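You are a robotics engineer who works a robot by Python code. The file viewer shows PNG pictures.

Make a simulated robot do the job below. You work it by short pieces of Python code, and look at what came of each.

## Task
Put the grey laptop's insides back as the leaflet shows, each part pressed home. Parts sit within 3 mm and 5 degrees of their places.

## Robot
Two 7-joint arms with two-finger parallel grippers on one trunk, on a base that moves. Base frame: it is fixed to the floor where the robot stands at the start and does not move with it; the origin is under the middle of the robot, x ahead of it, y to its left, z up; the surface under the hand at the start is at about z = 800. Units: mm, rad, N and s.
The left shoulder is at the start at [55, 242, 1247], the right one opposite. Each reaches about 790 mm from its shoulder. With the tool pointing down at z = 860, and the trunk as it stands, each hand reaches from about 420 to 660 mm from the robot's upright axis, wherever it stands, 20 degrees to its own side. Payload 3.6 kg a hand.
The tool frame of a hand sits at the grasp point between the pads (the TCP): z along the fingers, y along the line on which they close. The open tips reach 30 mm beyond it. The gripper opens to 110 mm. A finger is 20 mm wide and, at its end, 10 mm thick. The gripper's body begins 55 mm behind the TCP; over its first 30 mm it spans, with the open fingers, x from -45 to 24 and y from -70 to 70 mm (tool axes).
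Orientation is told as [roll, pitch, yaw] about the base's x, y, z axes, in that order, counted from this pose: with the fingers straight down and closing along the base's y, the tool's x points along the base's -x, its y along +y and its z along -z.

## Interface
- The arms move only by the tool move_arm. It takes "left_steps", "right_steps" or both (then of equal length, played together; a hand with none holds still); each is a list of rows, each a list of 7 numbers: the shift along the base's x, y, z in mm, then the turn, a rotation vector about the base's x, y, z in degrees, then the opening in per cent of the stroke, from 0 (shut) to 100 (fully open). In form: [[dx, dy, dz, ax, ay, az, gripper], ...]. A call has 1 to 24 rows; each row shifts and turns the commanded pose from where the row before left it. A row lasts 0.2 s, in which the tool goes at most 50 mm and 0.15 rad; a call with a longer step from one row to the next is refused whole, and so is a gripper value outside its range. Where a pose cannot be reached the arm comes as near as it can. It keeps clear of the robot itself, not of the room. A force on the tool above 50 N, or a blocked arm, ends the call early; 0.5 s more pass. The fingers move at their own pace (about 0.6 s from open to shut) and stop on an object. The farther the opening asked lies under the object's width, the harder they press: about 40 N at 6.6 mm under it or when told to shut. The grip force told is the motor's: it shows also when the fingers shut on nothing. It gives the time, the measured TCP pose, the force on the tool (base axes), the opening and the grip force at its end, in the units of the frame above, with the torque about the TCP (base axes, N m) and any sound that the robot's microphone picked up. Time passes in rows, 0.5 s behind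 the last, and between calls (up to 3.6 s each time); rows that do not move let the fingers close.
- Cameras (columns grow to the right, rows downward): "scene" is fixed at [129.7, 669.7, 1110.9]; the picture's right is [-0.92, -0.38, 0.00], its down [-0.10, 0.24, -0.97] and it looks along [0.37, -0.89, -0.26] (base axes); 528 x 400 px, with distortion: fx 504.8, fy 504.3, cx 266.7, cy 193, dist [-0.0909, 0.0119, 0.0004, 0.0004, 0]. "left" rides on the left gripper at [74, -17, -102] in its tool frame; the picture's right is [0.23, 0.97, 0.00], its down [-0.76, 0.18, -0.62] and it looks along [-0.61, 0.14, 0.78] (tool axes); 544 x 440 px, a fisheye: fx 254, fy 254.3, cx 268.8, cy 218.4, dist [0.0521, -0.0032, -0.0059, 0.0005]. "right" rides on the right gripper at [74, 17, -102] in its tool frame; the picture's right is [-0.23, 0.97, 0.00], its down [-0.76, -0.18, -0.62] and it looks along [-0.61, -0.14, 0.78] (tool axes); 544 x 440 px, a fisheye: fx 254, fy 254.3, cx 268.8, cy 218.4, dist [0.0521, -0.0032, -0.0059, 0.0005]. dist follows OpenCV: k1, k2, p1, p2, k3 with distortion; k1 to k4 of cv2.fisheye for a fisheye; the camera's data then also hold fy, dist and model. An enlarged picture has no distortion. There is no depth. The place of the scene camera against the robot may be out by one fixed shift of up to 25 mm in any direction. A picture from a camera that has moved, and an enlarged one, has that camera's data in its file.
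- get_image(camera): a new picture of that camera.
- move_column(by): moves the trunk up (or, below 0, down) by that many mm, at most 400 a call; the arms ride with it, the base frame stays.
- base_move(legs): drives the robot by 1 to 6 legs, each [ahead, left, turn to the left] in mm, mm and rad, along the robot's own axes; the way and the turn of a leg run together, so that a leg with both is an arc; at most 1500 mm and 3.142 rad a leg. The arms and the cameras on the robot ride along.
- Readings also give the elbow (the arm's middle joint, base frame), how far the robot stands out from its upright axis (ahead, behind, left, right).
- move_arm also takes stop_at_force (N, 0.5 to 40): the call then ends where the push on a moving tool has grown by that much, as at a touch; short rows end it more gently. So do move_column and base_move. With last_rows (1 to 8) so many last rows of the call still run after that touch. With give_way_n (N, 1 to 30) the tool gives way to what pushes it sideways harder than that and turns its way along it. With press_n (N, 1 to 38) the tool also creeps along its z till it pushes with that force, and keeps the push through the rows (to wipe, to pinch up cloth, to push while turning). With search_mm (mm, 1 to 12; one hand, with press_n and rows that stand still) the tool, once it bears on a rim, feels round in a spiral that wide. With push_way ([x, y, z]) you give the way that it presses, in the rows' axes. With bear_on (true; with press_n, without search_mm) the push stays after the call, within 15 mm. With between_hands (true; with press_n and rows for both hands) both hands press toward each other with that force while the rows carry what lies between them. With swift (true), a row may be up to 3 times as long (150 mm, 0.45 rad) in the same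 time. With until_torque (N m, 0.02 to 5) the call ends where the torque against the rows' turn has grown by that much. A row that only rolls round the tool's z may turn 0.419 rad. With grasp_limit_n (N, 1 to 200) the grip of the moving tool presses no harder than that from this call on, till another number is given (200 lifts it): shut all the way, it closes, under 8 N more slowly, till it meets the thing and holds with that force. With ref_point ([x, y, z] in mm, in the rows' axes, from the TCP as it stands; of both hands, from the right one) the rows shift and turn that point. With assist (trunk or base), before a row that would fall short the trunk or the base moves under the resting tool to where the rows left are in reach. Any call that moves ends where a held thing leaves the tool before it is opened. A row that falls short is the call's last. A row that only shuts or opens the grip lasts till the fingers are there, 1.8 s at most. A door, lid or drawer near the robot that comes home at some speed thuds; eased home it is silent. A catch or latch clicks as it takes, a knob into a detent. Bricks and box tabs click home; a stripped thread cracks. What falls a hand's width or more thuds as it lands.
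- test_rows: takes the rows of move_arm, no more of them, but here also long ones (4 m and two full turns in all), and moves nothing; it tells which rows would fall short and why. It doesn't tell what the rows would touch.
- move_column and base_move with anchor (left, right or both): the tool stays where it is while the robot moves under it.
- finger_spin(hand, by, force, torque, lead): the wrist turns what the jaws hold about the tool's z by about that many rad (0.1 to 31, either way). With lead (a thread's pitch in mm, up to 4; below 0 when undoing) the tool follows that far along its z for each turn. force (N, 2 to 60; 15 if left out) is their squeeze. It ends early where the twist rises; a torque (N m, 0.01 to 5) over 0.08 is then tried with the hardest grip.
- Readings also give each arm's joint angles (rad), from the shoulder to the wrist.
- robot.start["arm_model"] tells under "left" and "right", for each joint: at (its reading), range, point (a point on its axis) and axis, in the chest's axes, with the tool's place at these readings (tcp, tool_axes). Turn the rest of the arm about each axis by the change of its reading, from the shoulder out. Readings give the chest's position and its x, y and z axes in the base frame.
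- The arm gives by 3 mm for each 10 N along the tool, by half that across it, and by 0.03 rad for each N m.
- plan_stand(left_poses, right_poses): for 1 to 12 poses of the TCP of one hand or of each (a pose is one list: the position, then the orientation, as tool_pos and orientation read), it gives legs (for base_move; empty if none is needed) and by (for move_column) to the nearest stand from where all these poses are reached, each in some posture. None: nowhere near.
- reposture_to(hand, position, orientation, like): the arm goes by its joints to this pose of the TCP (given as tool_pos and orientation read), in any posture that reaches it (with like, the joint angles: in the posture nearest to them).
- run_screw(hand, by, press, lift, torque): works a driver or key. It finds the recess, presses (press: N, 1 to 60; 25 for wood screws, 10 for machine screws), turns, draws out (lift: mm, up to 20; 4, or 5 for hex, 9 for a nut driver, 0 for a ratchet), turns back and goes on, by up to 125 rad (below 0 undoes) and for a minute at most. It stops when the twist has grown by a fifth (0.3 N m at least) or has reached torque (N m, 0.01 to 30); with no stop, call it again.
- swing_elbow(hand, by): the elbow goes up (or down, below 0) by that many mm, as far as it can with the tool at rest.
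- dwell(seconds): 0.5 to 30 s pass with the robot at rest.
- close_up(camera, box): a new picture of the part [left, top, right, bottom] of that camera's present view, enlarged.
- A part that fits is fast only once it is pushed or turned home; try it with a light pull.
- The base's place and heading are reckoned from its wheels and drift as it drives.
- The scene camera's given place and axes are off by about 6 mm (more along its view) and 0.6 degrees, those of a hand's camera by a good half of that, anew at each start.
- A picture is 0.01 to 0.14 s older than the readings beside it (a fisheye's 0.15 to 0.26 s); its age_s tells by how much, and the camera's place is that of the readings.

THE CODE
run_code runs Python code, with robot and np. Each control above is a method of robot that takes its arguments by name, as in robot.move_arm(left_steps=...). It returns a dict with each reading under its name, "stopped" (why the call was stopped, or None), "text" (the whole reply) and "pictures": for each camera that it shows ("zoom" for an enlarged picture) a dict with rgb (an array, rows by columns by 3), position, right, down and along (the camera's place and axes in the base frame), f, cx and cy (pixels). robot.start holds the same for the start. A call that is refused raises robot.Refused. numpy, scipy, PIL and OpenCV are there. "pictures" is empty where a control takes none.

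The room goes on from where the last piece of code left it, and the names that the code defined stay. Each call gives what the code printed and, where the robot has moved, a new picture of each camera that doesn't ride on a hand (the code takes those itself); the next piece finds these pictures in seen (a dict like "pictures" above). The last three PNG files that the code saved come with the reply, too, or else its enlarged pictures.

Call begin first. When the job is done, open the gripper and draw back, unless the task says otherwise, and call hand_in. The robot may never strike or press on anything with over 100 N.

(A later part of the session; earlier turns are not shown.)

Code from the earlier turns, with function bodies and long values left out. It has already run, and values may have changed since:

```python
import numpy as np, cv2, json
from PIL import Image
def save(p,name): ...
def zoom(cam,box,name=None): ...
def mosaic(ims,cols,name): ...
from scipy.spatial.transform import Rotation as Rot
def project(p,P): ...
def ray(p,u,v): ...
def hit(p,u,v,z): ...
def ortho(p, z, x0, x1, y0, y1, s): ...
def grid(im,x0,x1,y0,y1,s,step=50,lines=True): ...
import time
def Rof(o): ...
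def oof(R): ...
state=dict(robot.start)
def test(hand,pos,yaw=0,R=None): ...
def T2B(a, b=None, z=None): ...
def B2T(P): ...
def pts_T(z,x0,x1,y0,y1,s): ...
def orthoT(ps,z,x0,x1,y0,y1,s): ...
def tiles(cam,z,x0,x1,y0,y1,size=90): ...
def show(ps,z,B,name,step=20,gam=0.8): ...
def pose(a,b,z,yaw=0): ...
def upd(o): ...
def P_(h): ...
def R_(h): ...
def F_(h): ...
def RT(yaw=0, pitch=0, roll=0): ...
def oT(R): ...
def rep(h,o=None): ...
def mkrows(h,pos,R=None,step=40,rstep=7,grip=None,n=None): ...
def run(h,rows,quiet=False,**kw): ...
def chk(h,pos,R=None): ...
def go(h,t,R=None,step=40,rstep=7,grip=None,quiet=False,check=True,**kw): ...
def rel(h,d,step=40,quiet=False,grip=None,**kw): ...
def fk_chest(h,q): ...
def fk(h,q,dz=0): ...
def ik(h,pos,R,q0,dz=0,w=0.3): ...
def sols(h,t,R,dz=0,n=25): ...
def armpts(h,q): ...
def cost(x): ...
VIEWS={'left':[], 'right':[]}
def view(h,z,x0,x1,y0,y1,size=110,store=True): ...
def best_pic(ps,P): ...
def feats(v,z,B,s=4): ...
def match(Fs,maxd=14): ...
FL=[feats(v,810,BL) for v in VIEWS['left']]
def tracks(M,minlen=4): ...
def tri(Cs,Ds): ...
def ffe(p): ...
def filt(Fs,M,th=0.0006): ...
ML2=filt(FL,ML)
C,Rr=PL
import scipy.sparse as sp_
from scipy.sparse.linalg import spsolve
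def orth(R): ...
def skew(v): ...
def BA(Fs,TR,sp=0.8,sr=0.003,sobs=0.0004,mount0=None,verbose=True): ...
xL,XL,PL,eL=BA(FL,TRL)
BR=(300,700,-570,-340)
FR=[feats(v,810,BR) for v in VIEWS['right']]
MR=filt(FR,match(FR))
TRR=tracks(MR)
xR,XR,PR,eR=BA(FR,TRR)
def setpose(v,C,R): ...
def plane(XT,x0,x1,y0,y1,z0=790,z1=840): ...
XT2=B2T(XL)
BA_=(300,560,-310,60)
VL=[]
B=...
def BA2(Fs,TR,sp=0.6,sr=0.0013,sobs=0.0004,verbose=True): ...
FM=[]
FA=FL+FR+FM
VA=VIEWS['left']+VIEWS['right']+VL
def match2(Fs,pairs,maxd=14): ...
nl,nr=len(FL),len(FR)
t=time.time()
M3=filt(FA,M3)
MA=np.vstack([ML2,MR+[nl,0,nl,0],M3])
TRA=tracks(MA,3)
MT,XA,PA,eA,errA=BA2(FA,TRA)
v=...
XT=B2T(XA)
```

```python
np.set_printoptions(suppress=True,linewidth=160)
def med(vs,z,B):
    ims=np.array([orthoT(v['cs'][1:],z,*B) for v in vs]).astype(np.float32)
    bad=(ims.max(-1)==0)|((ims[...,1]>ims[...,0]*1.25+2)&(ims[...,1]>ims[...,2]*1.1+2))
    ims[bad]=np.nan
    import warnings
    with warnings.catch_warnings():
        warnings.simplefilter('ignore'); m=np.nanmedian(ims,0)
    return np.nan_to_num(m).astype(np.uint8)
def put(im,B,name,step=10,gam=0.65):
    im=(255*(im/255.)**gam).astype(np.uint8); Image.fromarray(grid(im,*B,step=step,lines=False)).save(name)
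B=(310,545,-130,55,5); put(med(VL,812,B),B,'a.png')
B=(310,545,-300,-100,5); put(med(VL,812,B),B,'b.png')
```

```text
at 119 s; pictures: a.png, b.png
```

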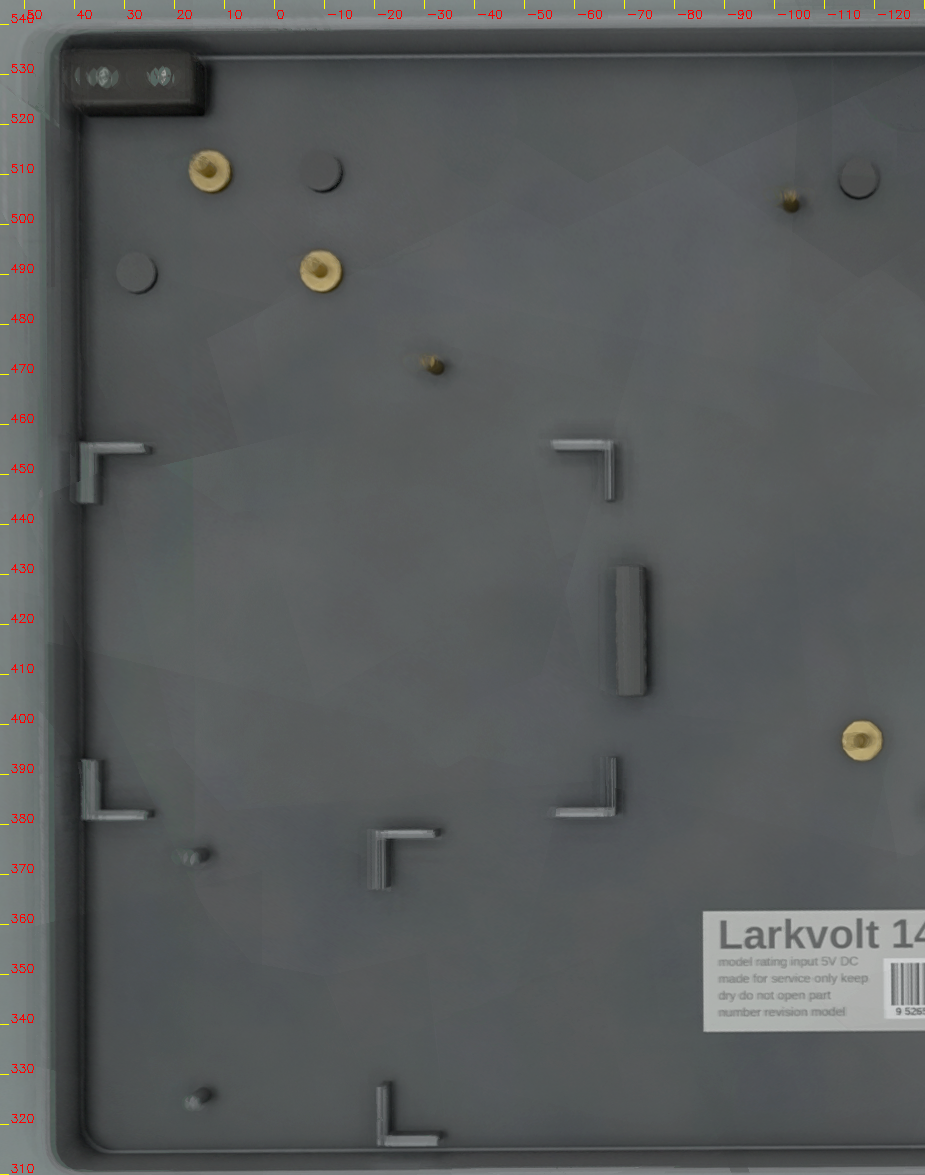

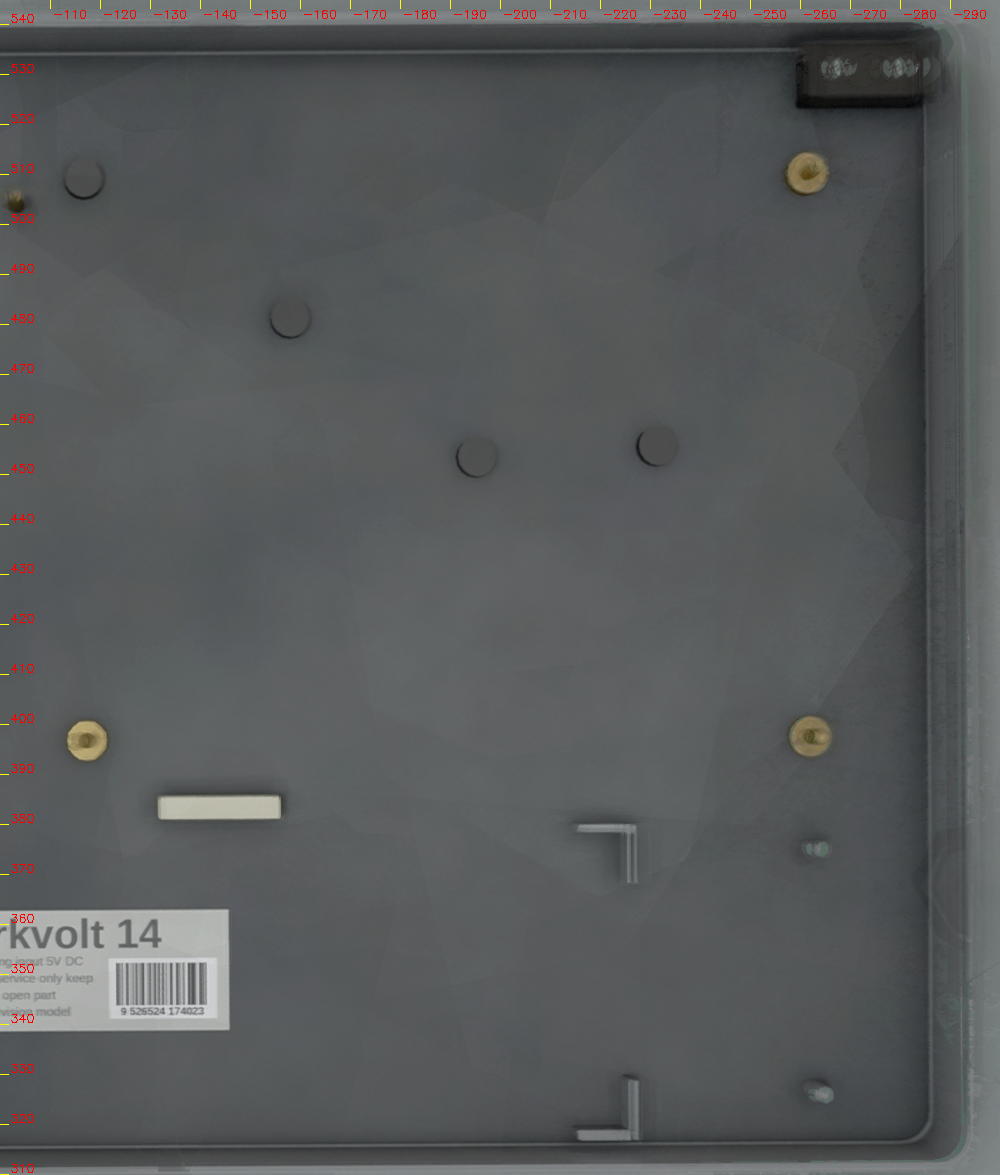

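```python
def patch(v,c,z,r=10,s=10,gam=.65):
    B=(c[0]-r,c[0]+r,c[1]-r,c[1]+r,s); im=orthoT(v['cs'],z,*B); return (255*(im/255.)**gam).astype(np.uint8)
def strip(vs,c,z,r=10,s=8):
    out=[]
    for v in vs:
        im=patch(v,c,z,r,s); n=im.shape[0]
        cv2.drawMarker(im,(n//2,n//2),(255,0,0),cv2.MARKER_CROSS,8)
        t=B2T(v['C']); d=np.array([c[0],c[1],z])-t
        cv2.putText(im,'%.2f %.2f'%(d[0]/-d[2],d[1]/-d[2]),(2,12),0,.4,(255,255,0),1); out.append(im)
    return out
ims=[]
for c,z in (((396.7,-117.3),812.5),((510.2,-261.4),812.5),((490.6,-9.2),812.5),((471.5,-32.5),811.6),((373.5,14.5),811.6),((452,-63),811.6),((375,-24),811.6)):
    ims+=strip(VL,c,z)
mosaic(ims,10,'a.png')
```

```text
at 119 s; pictures: a.png
```

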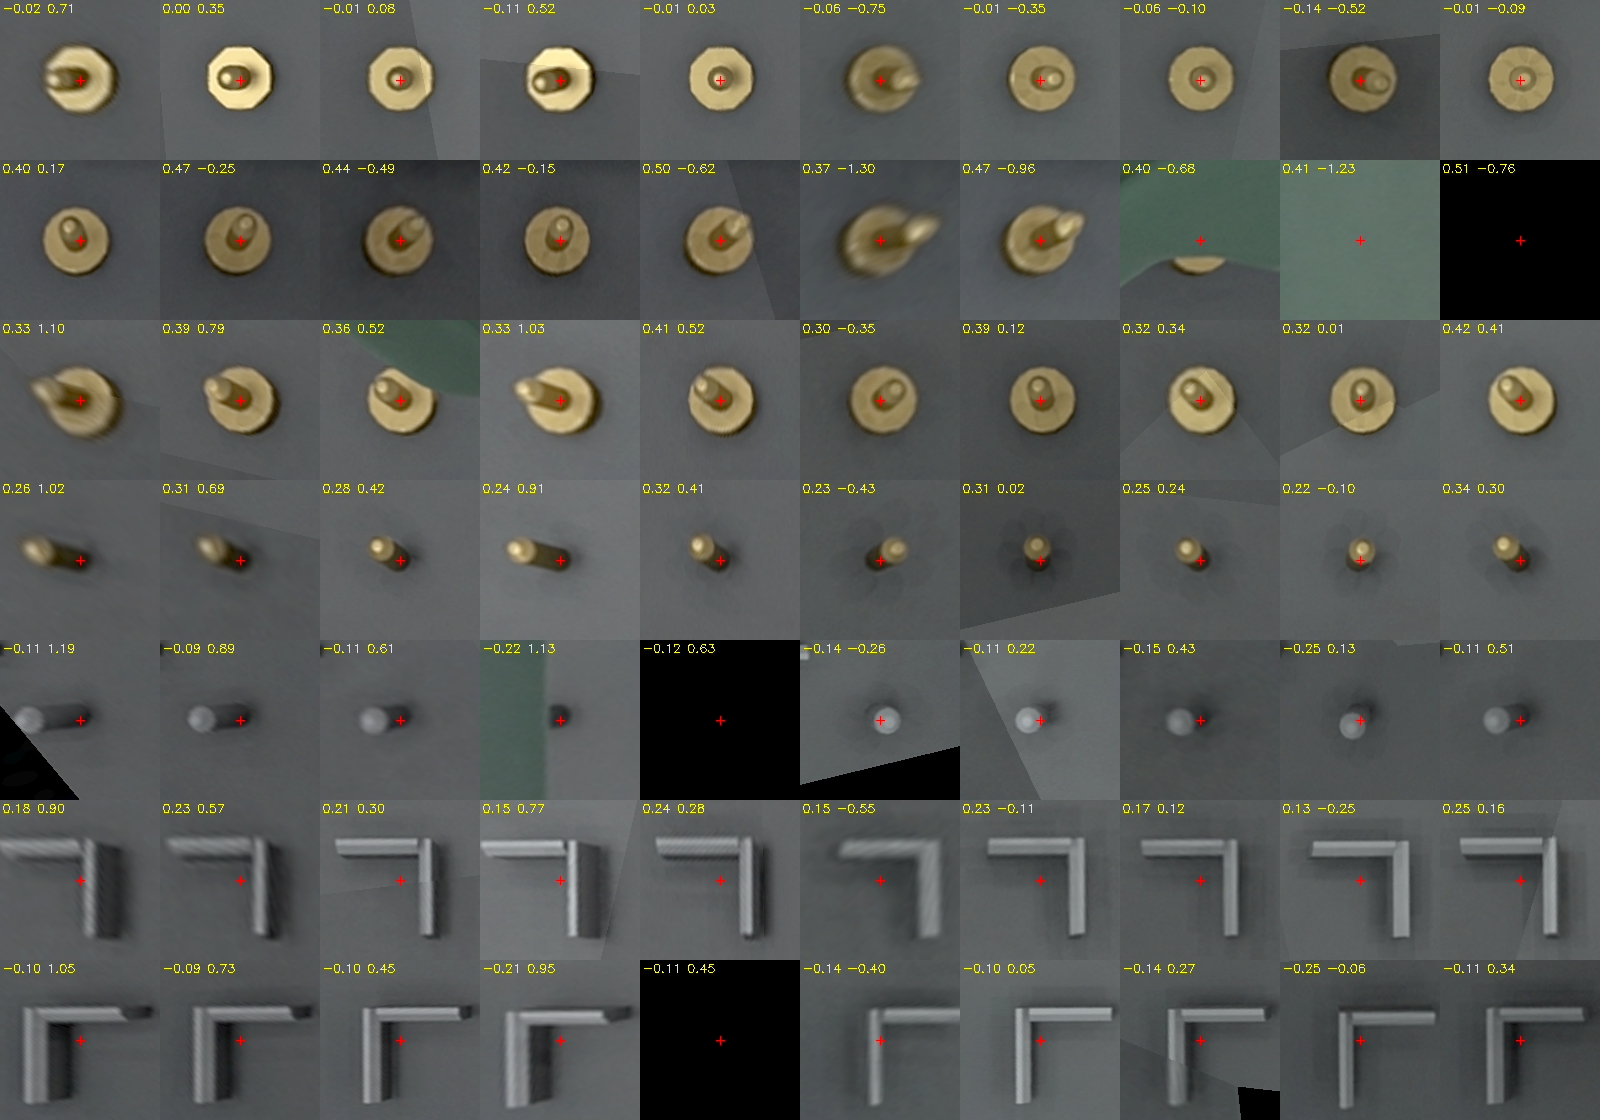

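```python
def grip(h,mm=None,pct=None,n=4,quiet=False,**kw):
    g=pct if pct is not None else mm/110*100
    return run(h,[[0,0,0,0,0,0,float(g)]]*n,quiet,**kw)
CAMT={'left':(np.array([74.,-17,-102])),'right':np.array([74.,17,-102])}
# nominal camera-in-tool from the averages of the readings
NOM={}
for h in('left','right'):
    vs=[v for v in VA if v['h']==h]
    t=np.mean([v['R'].T@(v['ps'][0]['position']-v['p']) for v in vs],0)
    Rm=orth(np.mean([v['R'].T@np.array([v['ps'][0][k] for k in('right','down','along')]).T for v in vs],0))
    m=MT[0 if h=='left' else 1]
    NOM[h]=(t,Rm,t+Rm@m[:3],Rm@Rot.from_rotvec(m[3:]).as_matrix()); print(h,np.round(t,2),np.round(NOM[h][2],2)); print(np.round(Rm,4))
def intool(h,p):
    q=dict(p); t,R=NOM[h][2:]; q['position']=t; q['right'],q['down'],q['along']=R.T; return q
def zoom_at(h,full,P,size):
    u,v=project(full,P); H,W=full['rgb'].shape[:2]
    u=np.clip(u,size/2,W-size/2); v=np.clip(v,size/2,H-size/2)
    return zoom(h,[round(u-size/2),round(v-size/2),round(u-size/2)+size,round(v-size/2)+size])
FI={'left':[],'right':[]}
for h in('left','right'):
    for mm in (100,60,20,0):
        grip(h,mm,n=6); full=intool(h,robot.get_image(camera=h)['pictures'][h]); op=state[h+'_opening']
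        FI[h].append((op,[intool(h,zoom_at(h,full,np.array([0,s*(op/2+3),22.]),90)) for s in(-1,1)]))
    grip(h,pct=100)
for h,nm in(('left','a.png'),('right','b.png')):
    ims=[]
    for op,ps in FI[h]:
        for s,p in zip((-1,1),ps):
            im=(255*(p['rgb']/255.)**.6).astype(np.uint8)
            pts=[[10,s*op/2,0],[10,s*op/2,30],[-10,s*op/2,30],[-10,s*op/2,0]]
            cv2.polylines(im,[np.round(project(p,pts)).astype(np.int32)],False,(255,0,0),1); ims.append(im)
    mosaic(ims[2:],3,nm)
```

```text
left [  74.08  -17.05 -102.76] [ 69.28 -15.85 -97.97]
[[ 0.2269 -0.7619 -0.6067]
 [ 0.9739  0.1772  0.1418]
 [-0.0005 -0.623   0.7822]]
right [  73.88   16.49 -102.51] [  76.57   19.88 -104.15]
[[-0.2274 -0.7613 -0.6073]
 [ 0.9738 -0.1774 -0.1422]
 [ 0.0005 -0.6237  0.7817]]
left T=[440.2 200.6 981. ] o=[-0.69  0.06  0.15] F=[-0.4 -0.1  0.7] M=[0.01 0.01 0.04] open=99.9 gf=0.0 [left_mean force: [-0.08, 0.04, 0.14]] [right_mean force: [-0.04, 0.11, -0.14]] [left joints allow a turn about the tool's z of: [5.061, -1.571]]
left T=[440.  199.9 982. ] o=[-0.34 -0.29  0.15] F=[-0.3  0.5  0.1] M=[-0.01  0.04  0.04] open=60.1 gf=0.0 [left_mean force: [0.06, 0.05, -0.07]] [right_mean force: [-0.08, 0.03, 0.13]] [left joints allow a turn about the tool's z of: [5.061, -1.571]]
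left T=[440.5 199.9 981.5] o=[-0.34 -0.17  0.15] F=[ 0.2 -0.  -1. ] M=[ 0.02 -0.    0.  ] open=20.0 gf=0.1 [left_mean force: [0.07, 0.01, 0.02]] [right_mean force: [-0.08, 0.21, -0.09]] [left joints allow a turn about the tool's z of: [5.061, -1.571]]
left T=[440.1 200.  981.5] o=[-0.34 -0.17  0.15] F=[ 0.5 -0.7 -0.6] M=[ 0.02 -0.03 -0.01] open=0.0 gf=31.2 [left_mean force: [-0.1, -0.07, -0.01]] [right_mean force: [0.01, -0.14, -0.24]] [left joints allow a turn about the tool's z of: [5.061, -1.571]]
left T=[440.2 200.2 981.9] o=[-0.23 -0.11  0.09] F=[ 0.9 -0.2  0.6] M=[ 0.01 -0.02 -0.04] open=110.1 gf=0.2 [left_mean force: [0.11, 0.13, -0.04]] [right_mean force: [0.15, 0.05, 0.09]] [left joints allow a turn about the tool's z of: [5.061, -1.571]]
right T=[ 439.8 -420.6  978.4] o=[-0.11 -0.06 -0.2 ] F=[-0.8  0.4 -0.7] M=[-0.02 -0.01 -0.01] open=100.3 gf=0.0 [left_mean force: [0.01, 0.04, 0.04]] [right_mean force: [-0.22, -0.13, -0.01]] [right joints allow a turn about the tool's z of: [1.745, -4.887]]
right T=[ 441.  -421.4  978.5] o=[-0.11  0.06 -0.2 ] F=[-0.2 -0.1  0. ] M=[0.03 0.02 0.03] open=59.9 gf=0.1 [left_mean force: [0.0, -0.08, 0.05]] [right_mean force: [0.22, 0.07, -0.11]] [right joints allow a turn about the tool's z of: [1.745, -4.887]]
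right T=[ 440.6 -421.4  978.5] o=[-0.11  0.06 -0.2 ] F=[-0.2 -0.6  0.1] M=[ 0.04 -0.01 -0.01] open=19.9 gf=0.1 [left_mean force: [-0.07, 0.05, 0.0]] [right_mean force: [0.07, -0.08, 0.04]] [right joints allow a turn about the tool's z of: [1.745, -4.887]]
right T=[ 441.2 -421.3  979. ] o=[-0.11  0.06 -0.2 ] F=[-0.3  0.7  1.1] M=[ 0.    0.   -0.03] open=0.0 gf=30.4 [left_mean force: [-0.1, 0.04, -0.02]] [right_mean force: [-0.13, -0.14, -0.21]] [right joints allow a turn about the tool's z of: [1.745, -4.887]]
right T=[ 440.  -421.1  978.8] o=[ 0.    0.17 -0.14] F=[-0.6  0.6 -0.1] M=[-0.01  0.01 -0.03] open=109.8 gf=0.0 [left_mean force: [-0.21, 0.01, 0.14]] [right_mean force: [-0.16, 0.1, -0.32]] [right joints allow a turn about the tool's z of: [1.745, -4.887]]
at 136 s; pictures: scene, a.png, b.png
```

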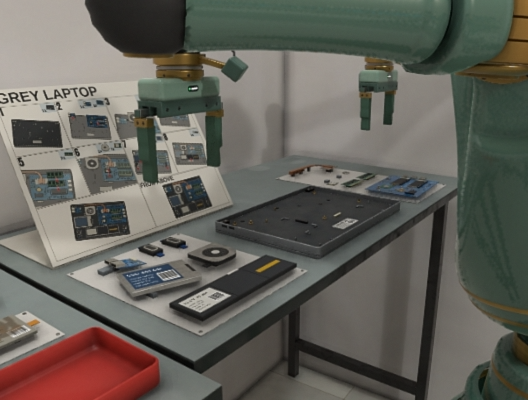

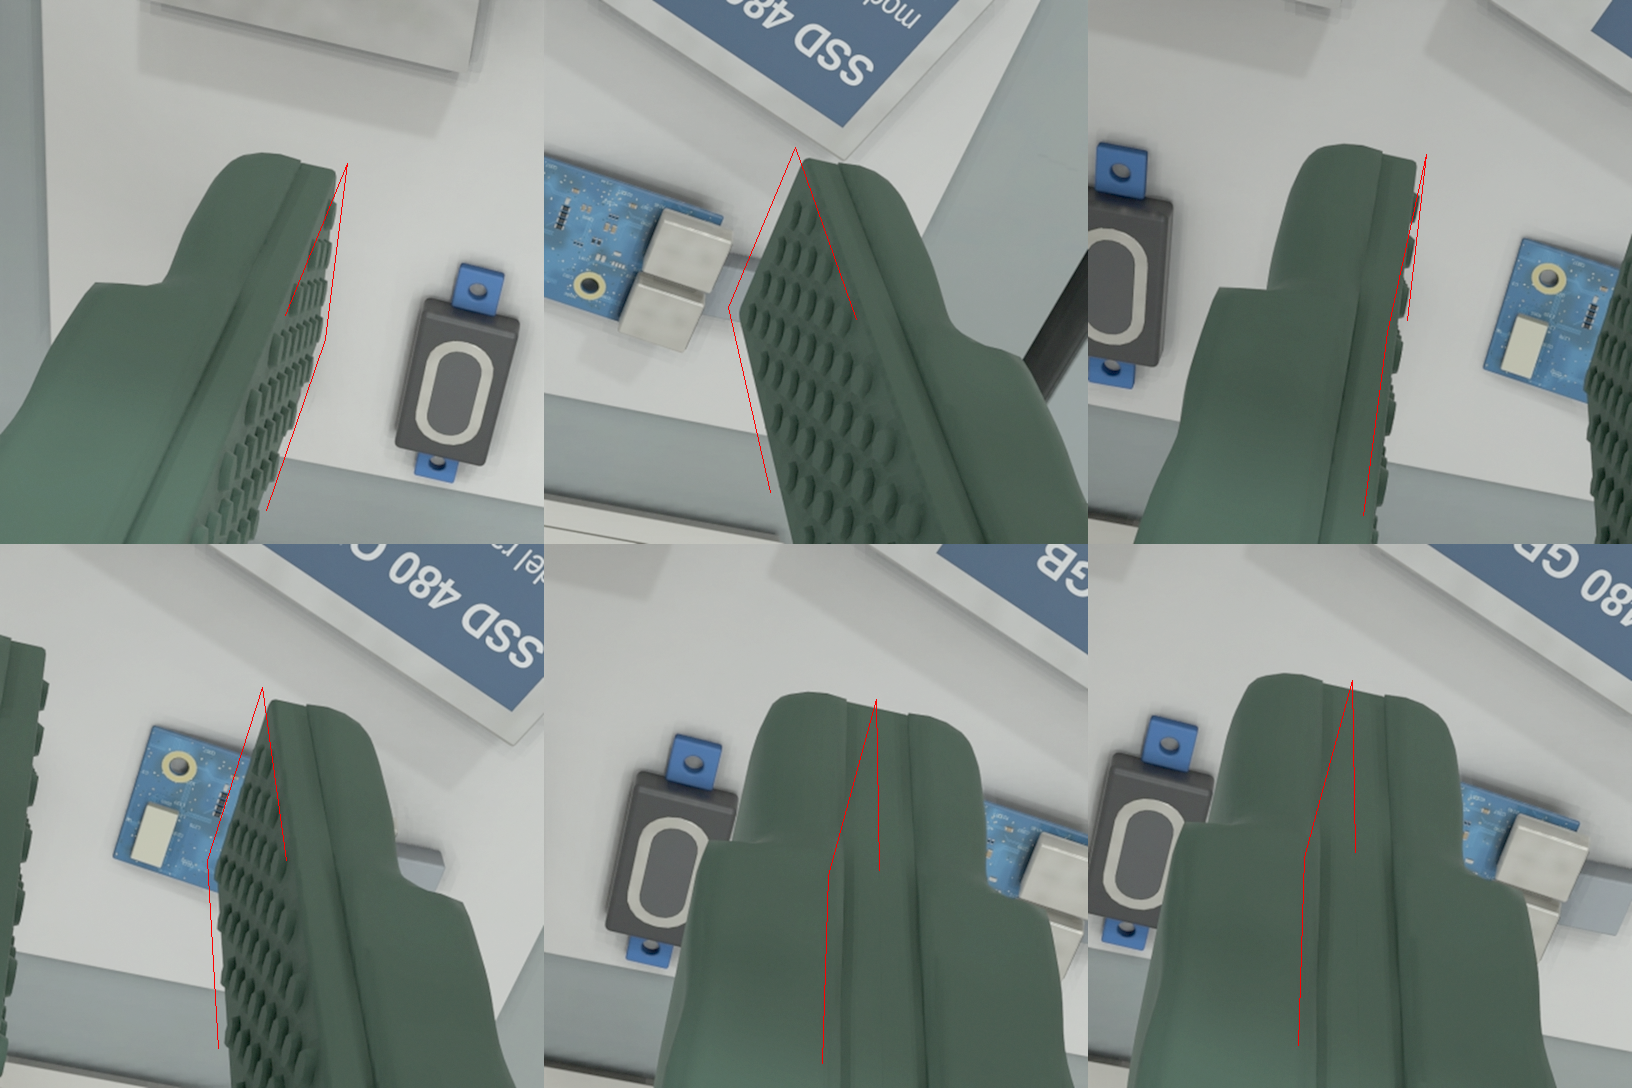

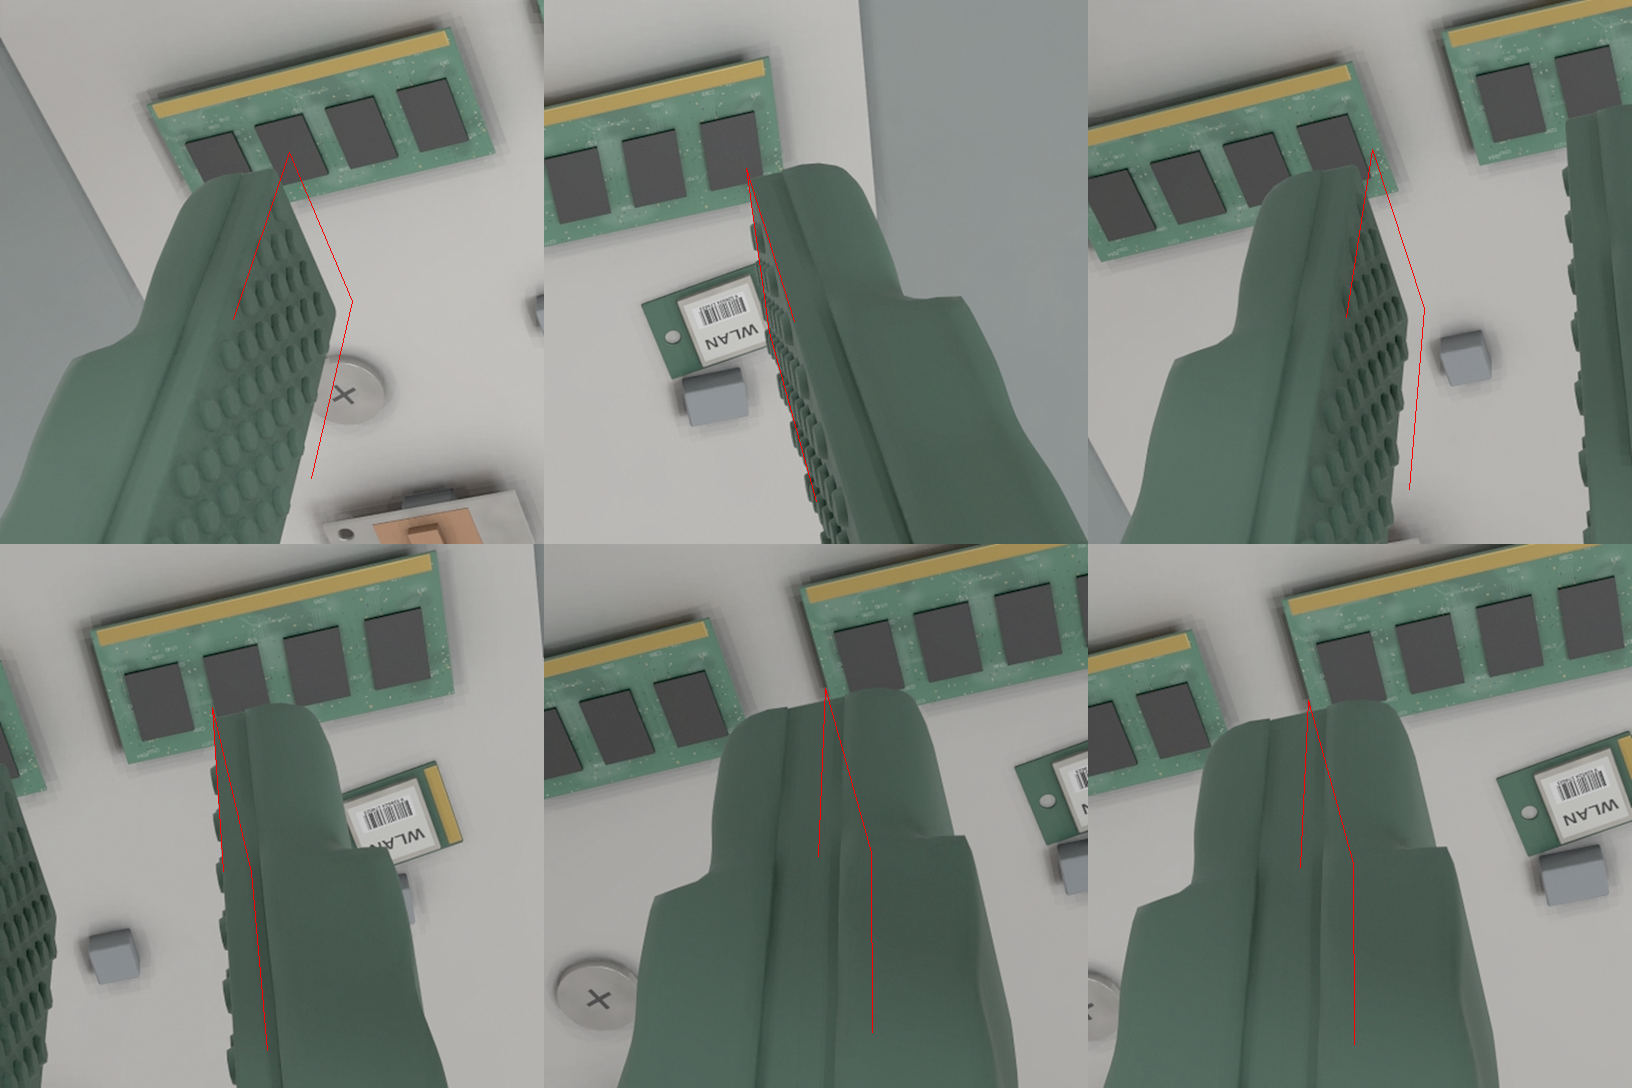

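```python
VR=VIEWS['right']; VLm=VIEWS['left']
vs=[VR[0],VR[4],VR[5],VR[6],VR[7],VR[8],VL[0],VL[1]]
ims=[]
for c in ((386,-452),(410,-452),(386,-518),(365,-405),(336,-392),(336,-416),(396,-438)):
    ims+=strip(vs,c,811.55,r=13,s=8)
mosaic(ims,8,'a.png')
```

```text
at 136 s; pictures: a.png
```

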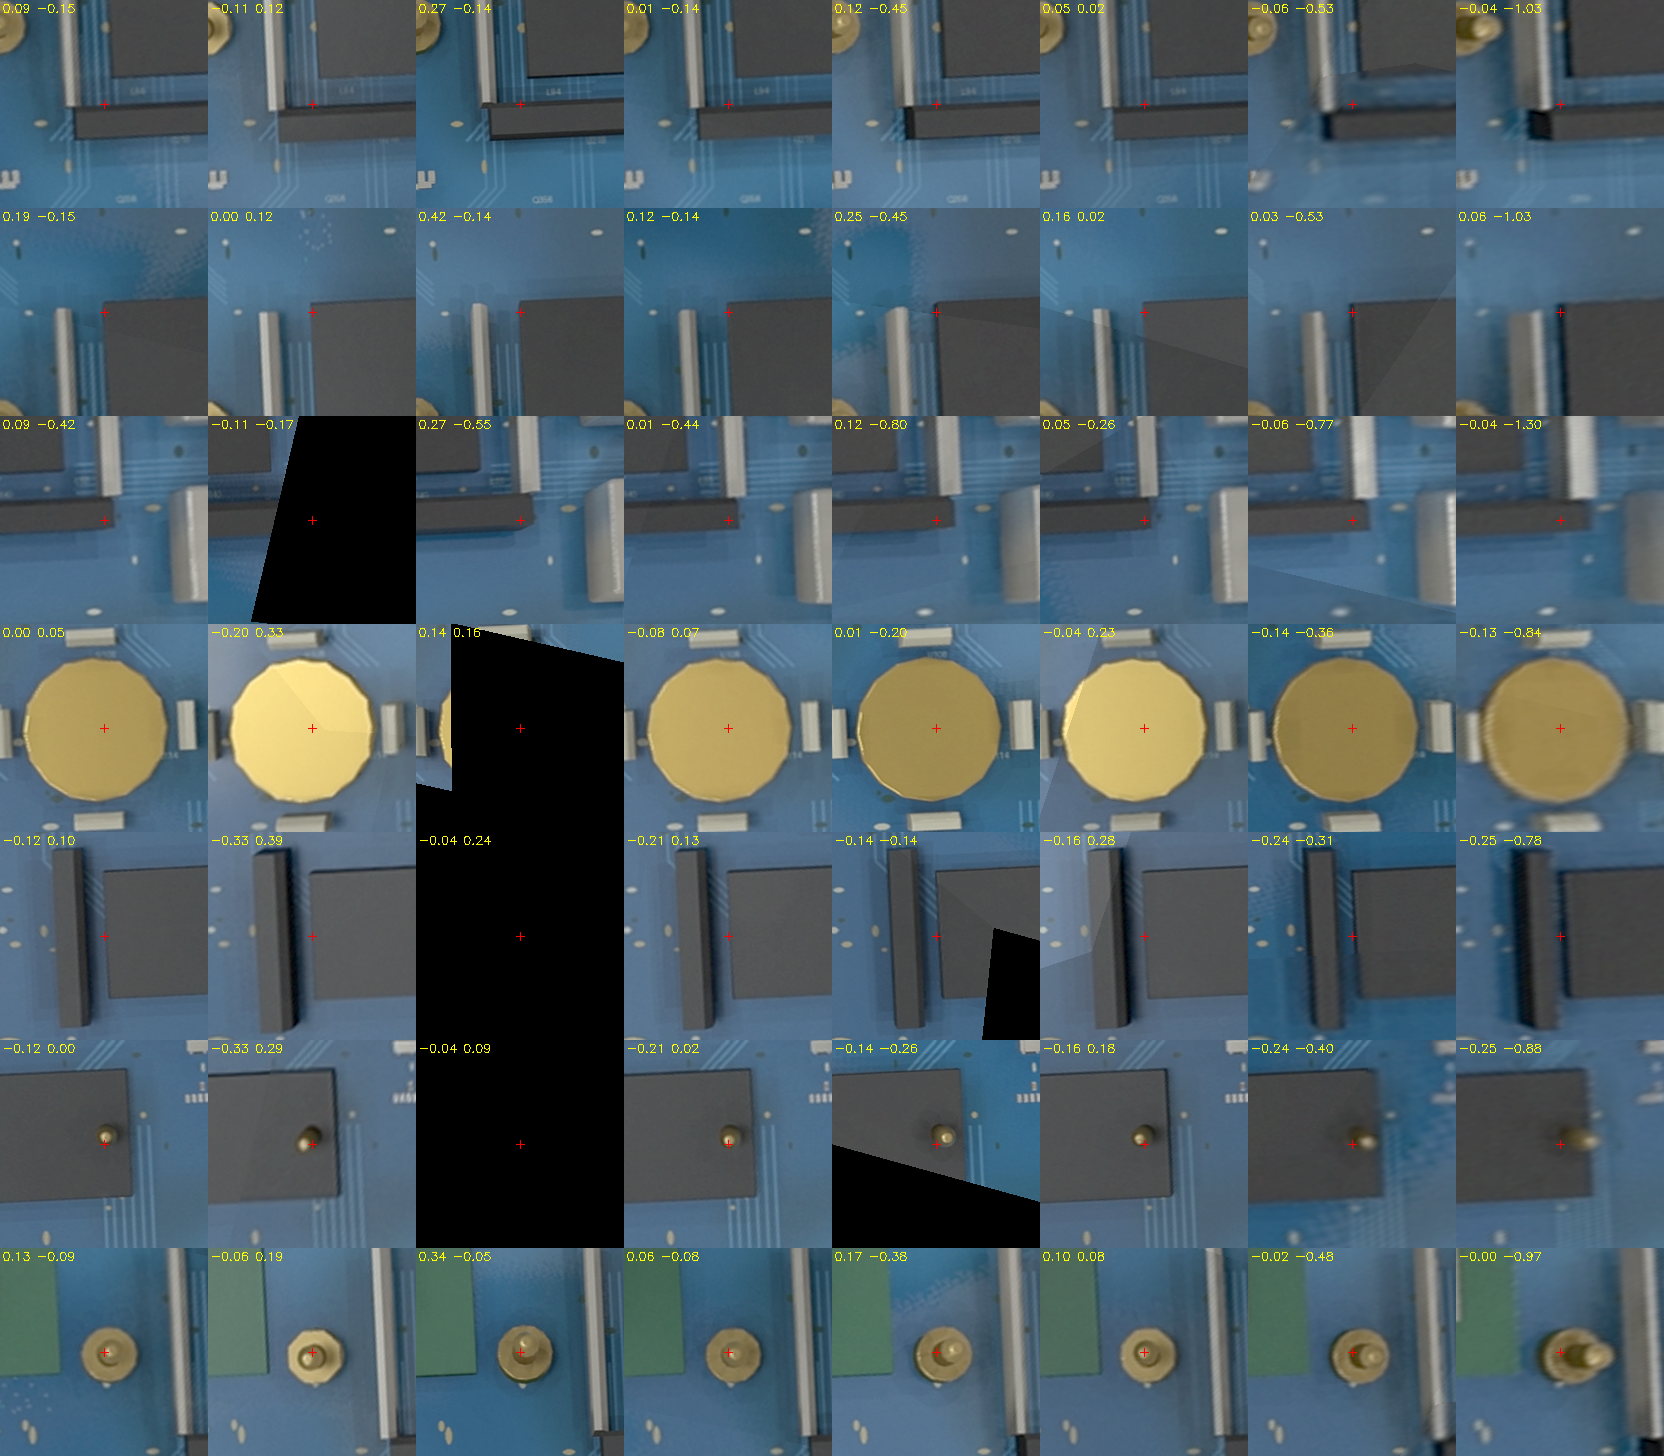

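```python
def sweep(vs,B,zs,win=9):
    best=None; cs=[]
    for z in zs:
        G=[];Mk=[]
        for v in vs:
            im=orthoT(v['cs'][1:],z,*B).astype(np.float32)
            bad=(im.max(-1)==0)
            g=np.log(im.mean(-1)+8); g=cv2.GaussianBlur(g,(0,0),.8)-cv2.GaussianBlur(g,(0,0),3)
            bad=cv2.dilate(bad.astype(np.uint8),np.ones((15,15)))>0
            G.append(g); Mk.append(~bad)
        G=np.array(G);Mk=np.array(Mk); G=G*Mk
        num=cv2.blur(G.sum(0)**2-(G**2).sum(0),(win,win)); den=cv2.blur((G**2).sum(0)*np.maximum(Mk.sum(0)-1,1),(win,win)).astype(np.float32)
        cs.append(num/(den+1e-3))
    cs=np.array(cs); return np.array(zs)[cs.argmax(0)],cs.max(0),cs
import matplotlib; matplotlib.use('Agg'); import matplotlib.pyplot as plt
def showd(Z,C,B,name,vmin,vmax,th=.5):
    plt.figure(figsize=(13,10)); plt.imshow(np.where(C>th,Z,np.nan),extent=[B[3],B[2],B[0],B[1]],cmap='nipy_spectral',vmin=vmin,vmax=vmax); plt.colorbar(); plt.tight_layout(); plt.savefig(name); plt.close()
t=time.time()
B=(310,450,-552,-362,4)
Z,C,cs=sweep([VR[0],VR[4],VR[5],VR[6],VR[7],VR[8],VL[0]],B,np.arange(808,820,.5)); print(time.time()-t)
showd(Z,C,B,'a.png',808,820)
```

```text
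Traceback (most recent call last):
  File "code32", line 16, in <module>
    import matplotlib; matplotlib.use('Agg'); import matplotlib.pyplot as plt
    ^^^^^^^^^^^^^^^^^
ModuleNotFoundError: No module named 'matplotlib'
at 136 s; pictures: none, as the robot has not moved
```

```python
def showd(Z,C,B,name,vmin,vmax,th=.5):
    f=lambda z:cv2.applyColorMap(np.clip((z-vmin)/(vmax-vmin)*255,0,255).astype(np.uint8),cv2.COLORMAP_TURBO)[...,::-1]
    im=f(Z).copy(); im[C<th]=255; im=cv2.resize(im,None,fx=1.5,fy=1.5,interpolation=cv2.INTER_NEAREST)
    im=grid(im,*B[:4],B[4]*1.5,step=10,lines=False)
    bar=f(np.tile(np.linspace(vmax,vmin,im.shape[0])[:,None],(1,50))).copy()
    for z in np.arange(np.ceil(vmin),vmax): cv2.putText(bar,'-%d'%z,(0,int((vmax-z)/(vmax-vmin)*im.shape[0])+4),0,.45,(0,0,0),1)
    Image.fromarray(np.hstack([im,bar])).save(name)
t=time.time()
B=(310,450,-552,-362,4)
Z,C,cs=sweep([VR[0],VR[4],VR[5],VR[6],VR[7],VR[8],VL[0]],B,np.arange(808,820,.5)); print(time.time()-t)
showd(Z,C,B,'a.png',808,820)
```

```text
67.94500803947449
at 136 s; pictures: a.png
```

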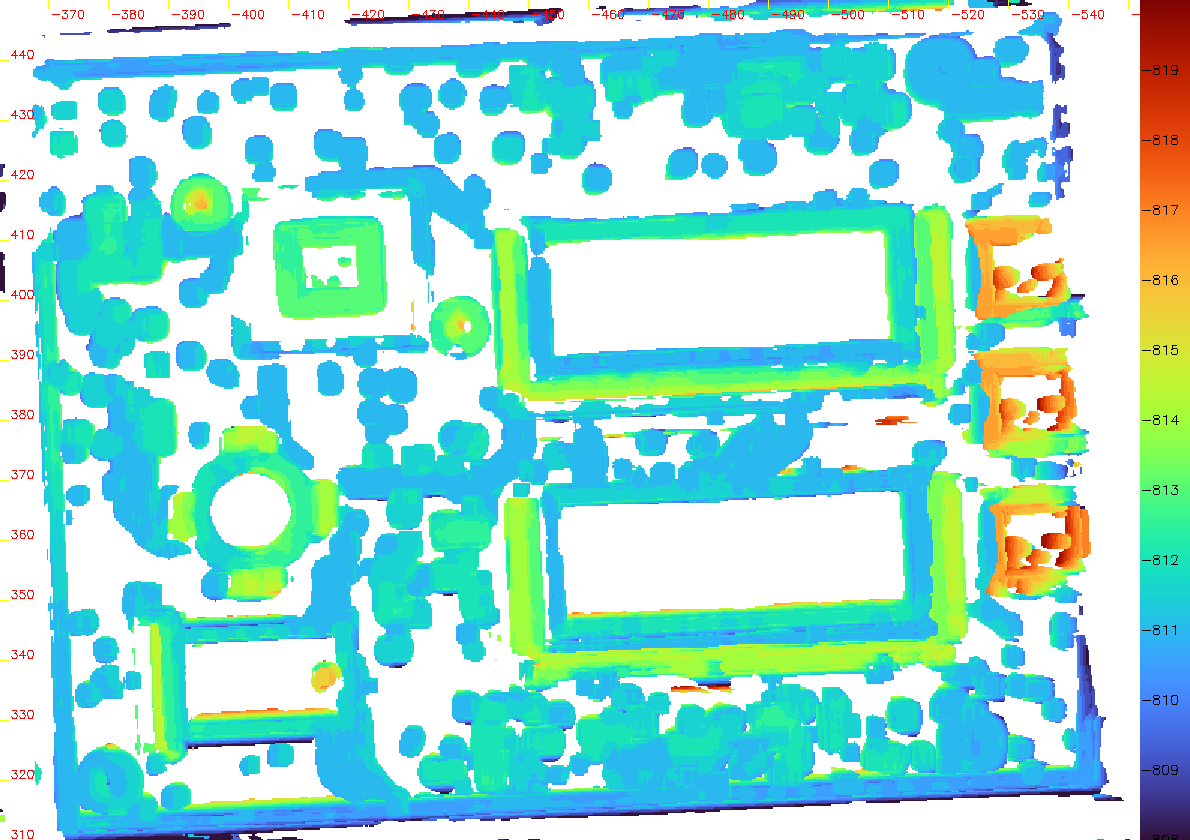

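```python
def RT2(yaw,pitch):  # pitch about own axis then yaw
    return RT(yaw,pitch)
for tt,R in (([400,-340,890],RT(-60,-40)),([380,-400,890],RT(0,-40)),([380,-380,890],RT(-30,-40)),([430,-330,890],RT(-80,-40))):
    print(tt,chk('right',T2B(np.array(tt,float)),R))
```

```text
[400, -340, 890] right hand would fall short: row 7, 8 (row 7: joint 7 at its end (1 is at the shoulder); short by 6.0 mm and 0.07 rad; another posture of the arm reaches the last pose; with assist the robot looks for a place from which the rows are in reach)
[380, -400, 890] every row is in reach
[380, -380, 890] every row is in reach
[430, -330, 890] right hand would fall short: row 7, 8 (row 7: joint 3, 7 at its end (1 is at the shoulder); short by 9.0 mm and 0.105 rad; the last pose is in reach with the trunk moved by -50.0 mm; with assist the robot looks for a place from which the rows are in reach)
at 136 s; pictures: scene
```

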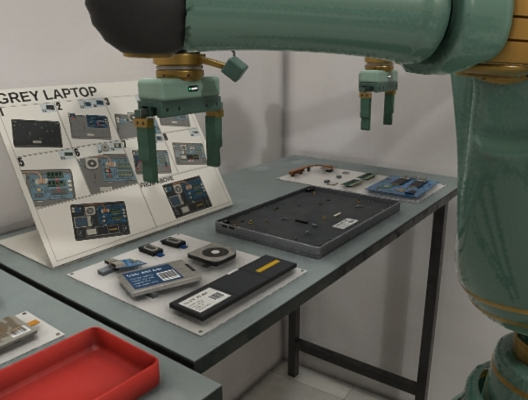

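```python
def corr(h,v):
    m=MT[0 if h=='left' else 1]; c=v['ps'][0]; R0=orth(np.array([c['right'],c['down'],c['along']]).T)
    setpose(v,c['position']+R0@m[:3],R0@Rot.from_rotvec(m[3:]).as_matrix()); return v
def look(h,pts,size=60,dw=True):
    if dw: upd(robot.dwell(seconds=0.5))
    full=robot.get_image(camera=h)['pictures'][h]
    v=dict(h=h,ps=[full],p=P_(h),R=R_(h),open=state[h+'_opening']); corr(h,v); fc=v['cs'][0]
    for t in pts:
        v['ps'].append(zoom_at(h,fc,T2B(np.array(t[:3],float)),t[3] if len(t)>3 else size))
    return corr(h,v)
def gam(im,g=.65): return (255*(im/255.)**g).astype(np.uint8)
go('right',[400,-370,940],RT(-15,-25))
go('right',[370,-360,885],RT(-25,-42)); print(B2T(state['right_elbow']))
v=look('right',[(345,-455,812),(388,-455,812),(410,-460,812),(365,-404,812),(336,-402,812),(400,-420,812)],size=70); VS1=v
print(B2T(v['C']))
mosaic([gam(p['rgb']) for p in v['cs'][1:]],3,'a.png'); save(v['cs'][0],'b.png')
```

```text
right T=[ 400.2 -369.4  939.6] o=[ -0.11 -25.32 -15.04] F=[ 0.  -0.4 -0.3] M=[-0.02 -0.01  0.  ] open=109.8 gf=0.0 [right joints allow a turn about the tool's z of: [0.873, -4.887]]
Traceback (most recent call last):
  File "code35", line 14, in <module>
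    go('right',[370,-360,885],RT(-25,-42)); print(B2T(state['right_elbow']))
    ~~^^^^^^^^^^^^^^^^^^^^^^^^^^^^^^^^^^^^
  File "code8", line 41, in go
    if 'every row' not in c: raise Exception(c)
                             ^^^^^^^^^^^^^^^^^^
Exception: right hand would fall short: row 5, 6, 7, 8 (row 5: joint 4 at its end (1 is at the shoulder); short by 8.0 mm and 0.035 rad; the last pose is in reach with the trunk moved by 50.0 mm; with assist the robot looks for a place from which the rows are in reach)
at 137 s; pictures: scene
```

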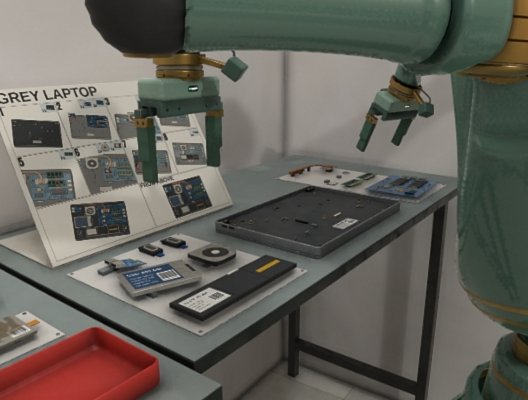

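```python
go('right',[395,-390,875],RT(-25,-38)); print(B2T(state['right_elbow']))
v=look('right',[(345,-455,812),(388,-455,812),(410,-460,812),(365,-404,812),(336,-402,812),(400,-420,812)],size=70); VS1=v
print(B2T(v['C']))
mosaic([gam(p['rgb']) for p in v['cs'][1:]],3,'a.png'); save(v['cs'][0],'b.png')
```

```text
right T=[ 395.8 -389.2  875.3] o=[  0.11 -37.76 -25.06] F=[ 0.5  0.1 -0.2] M=[-0.01  0.02  0.02] open=109.8 gf=0.0 [right joints allow a turn about the tool's z of: [0.698, -5.585]]
[ 189.58471827 -599.30807153 1104.4       ]
[ 291.24037127 -318.61034684  910.26275136]
at 138 s; pictures: scene, a.png, b.png
```

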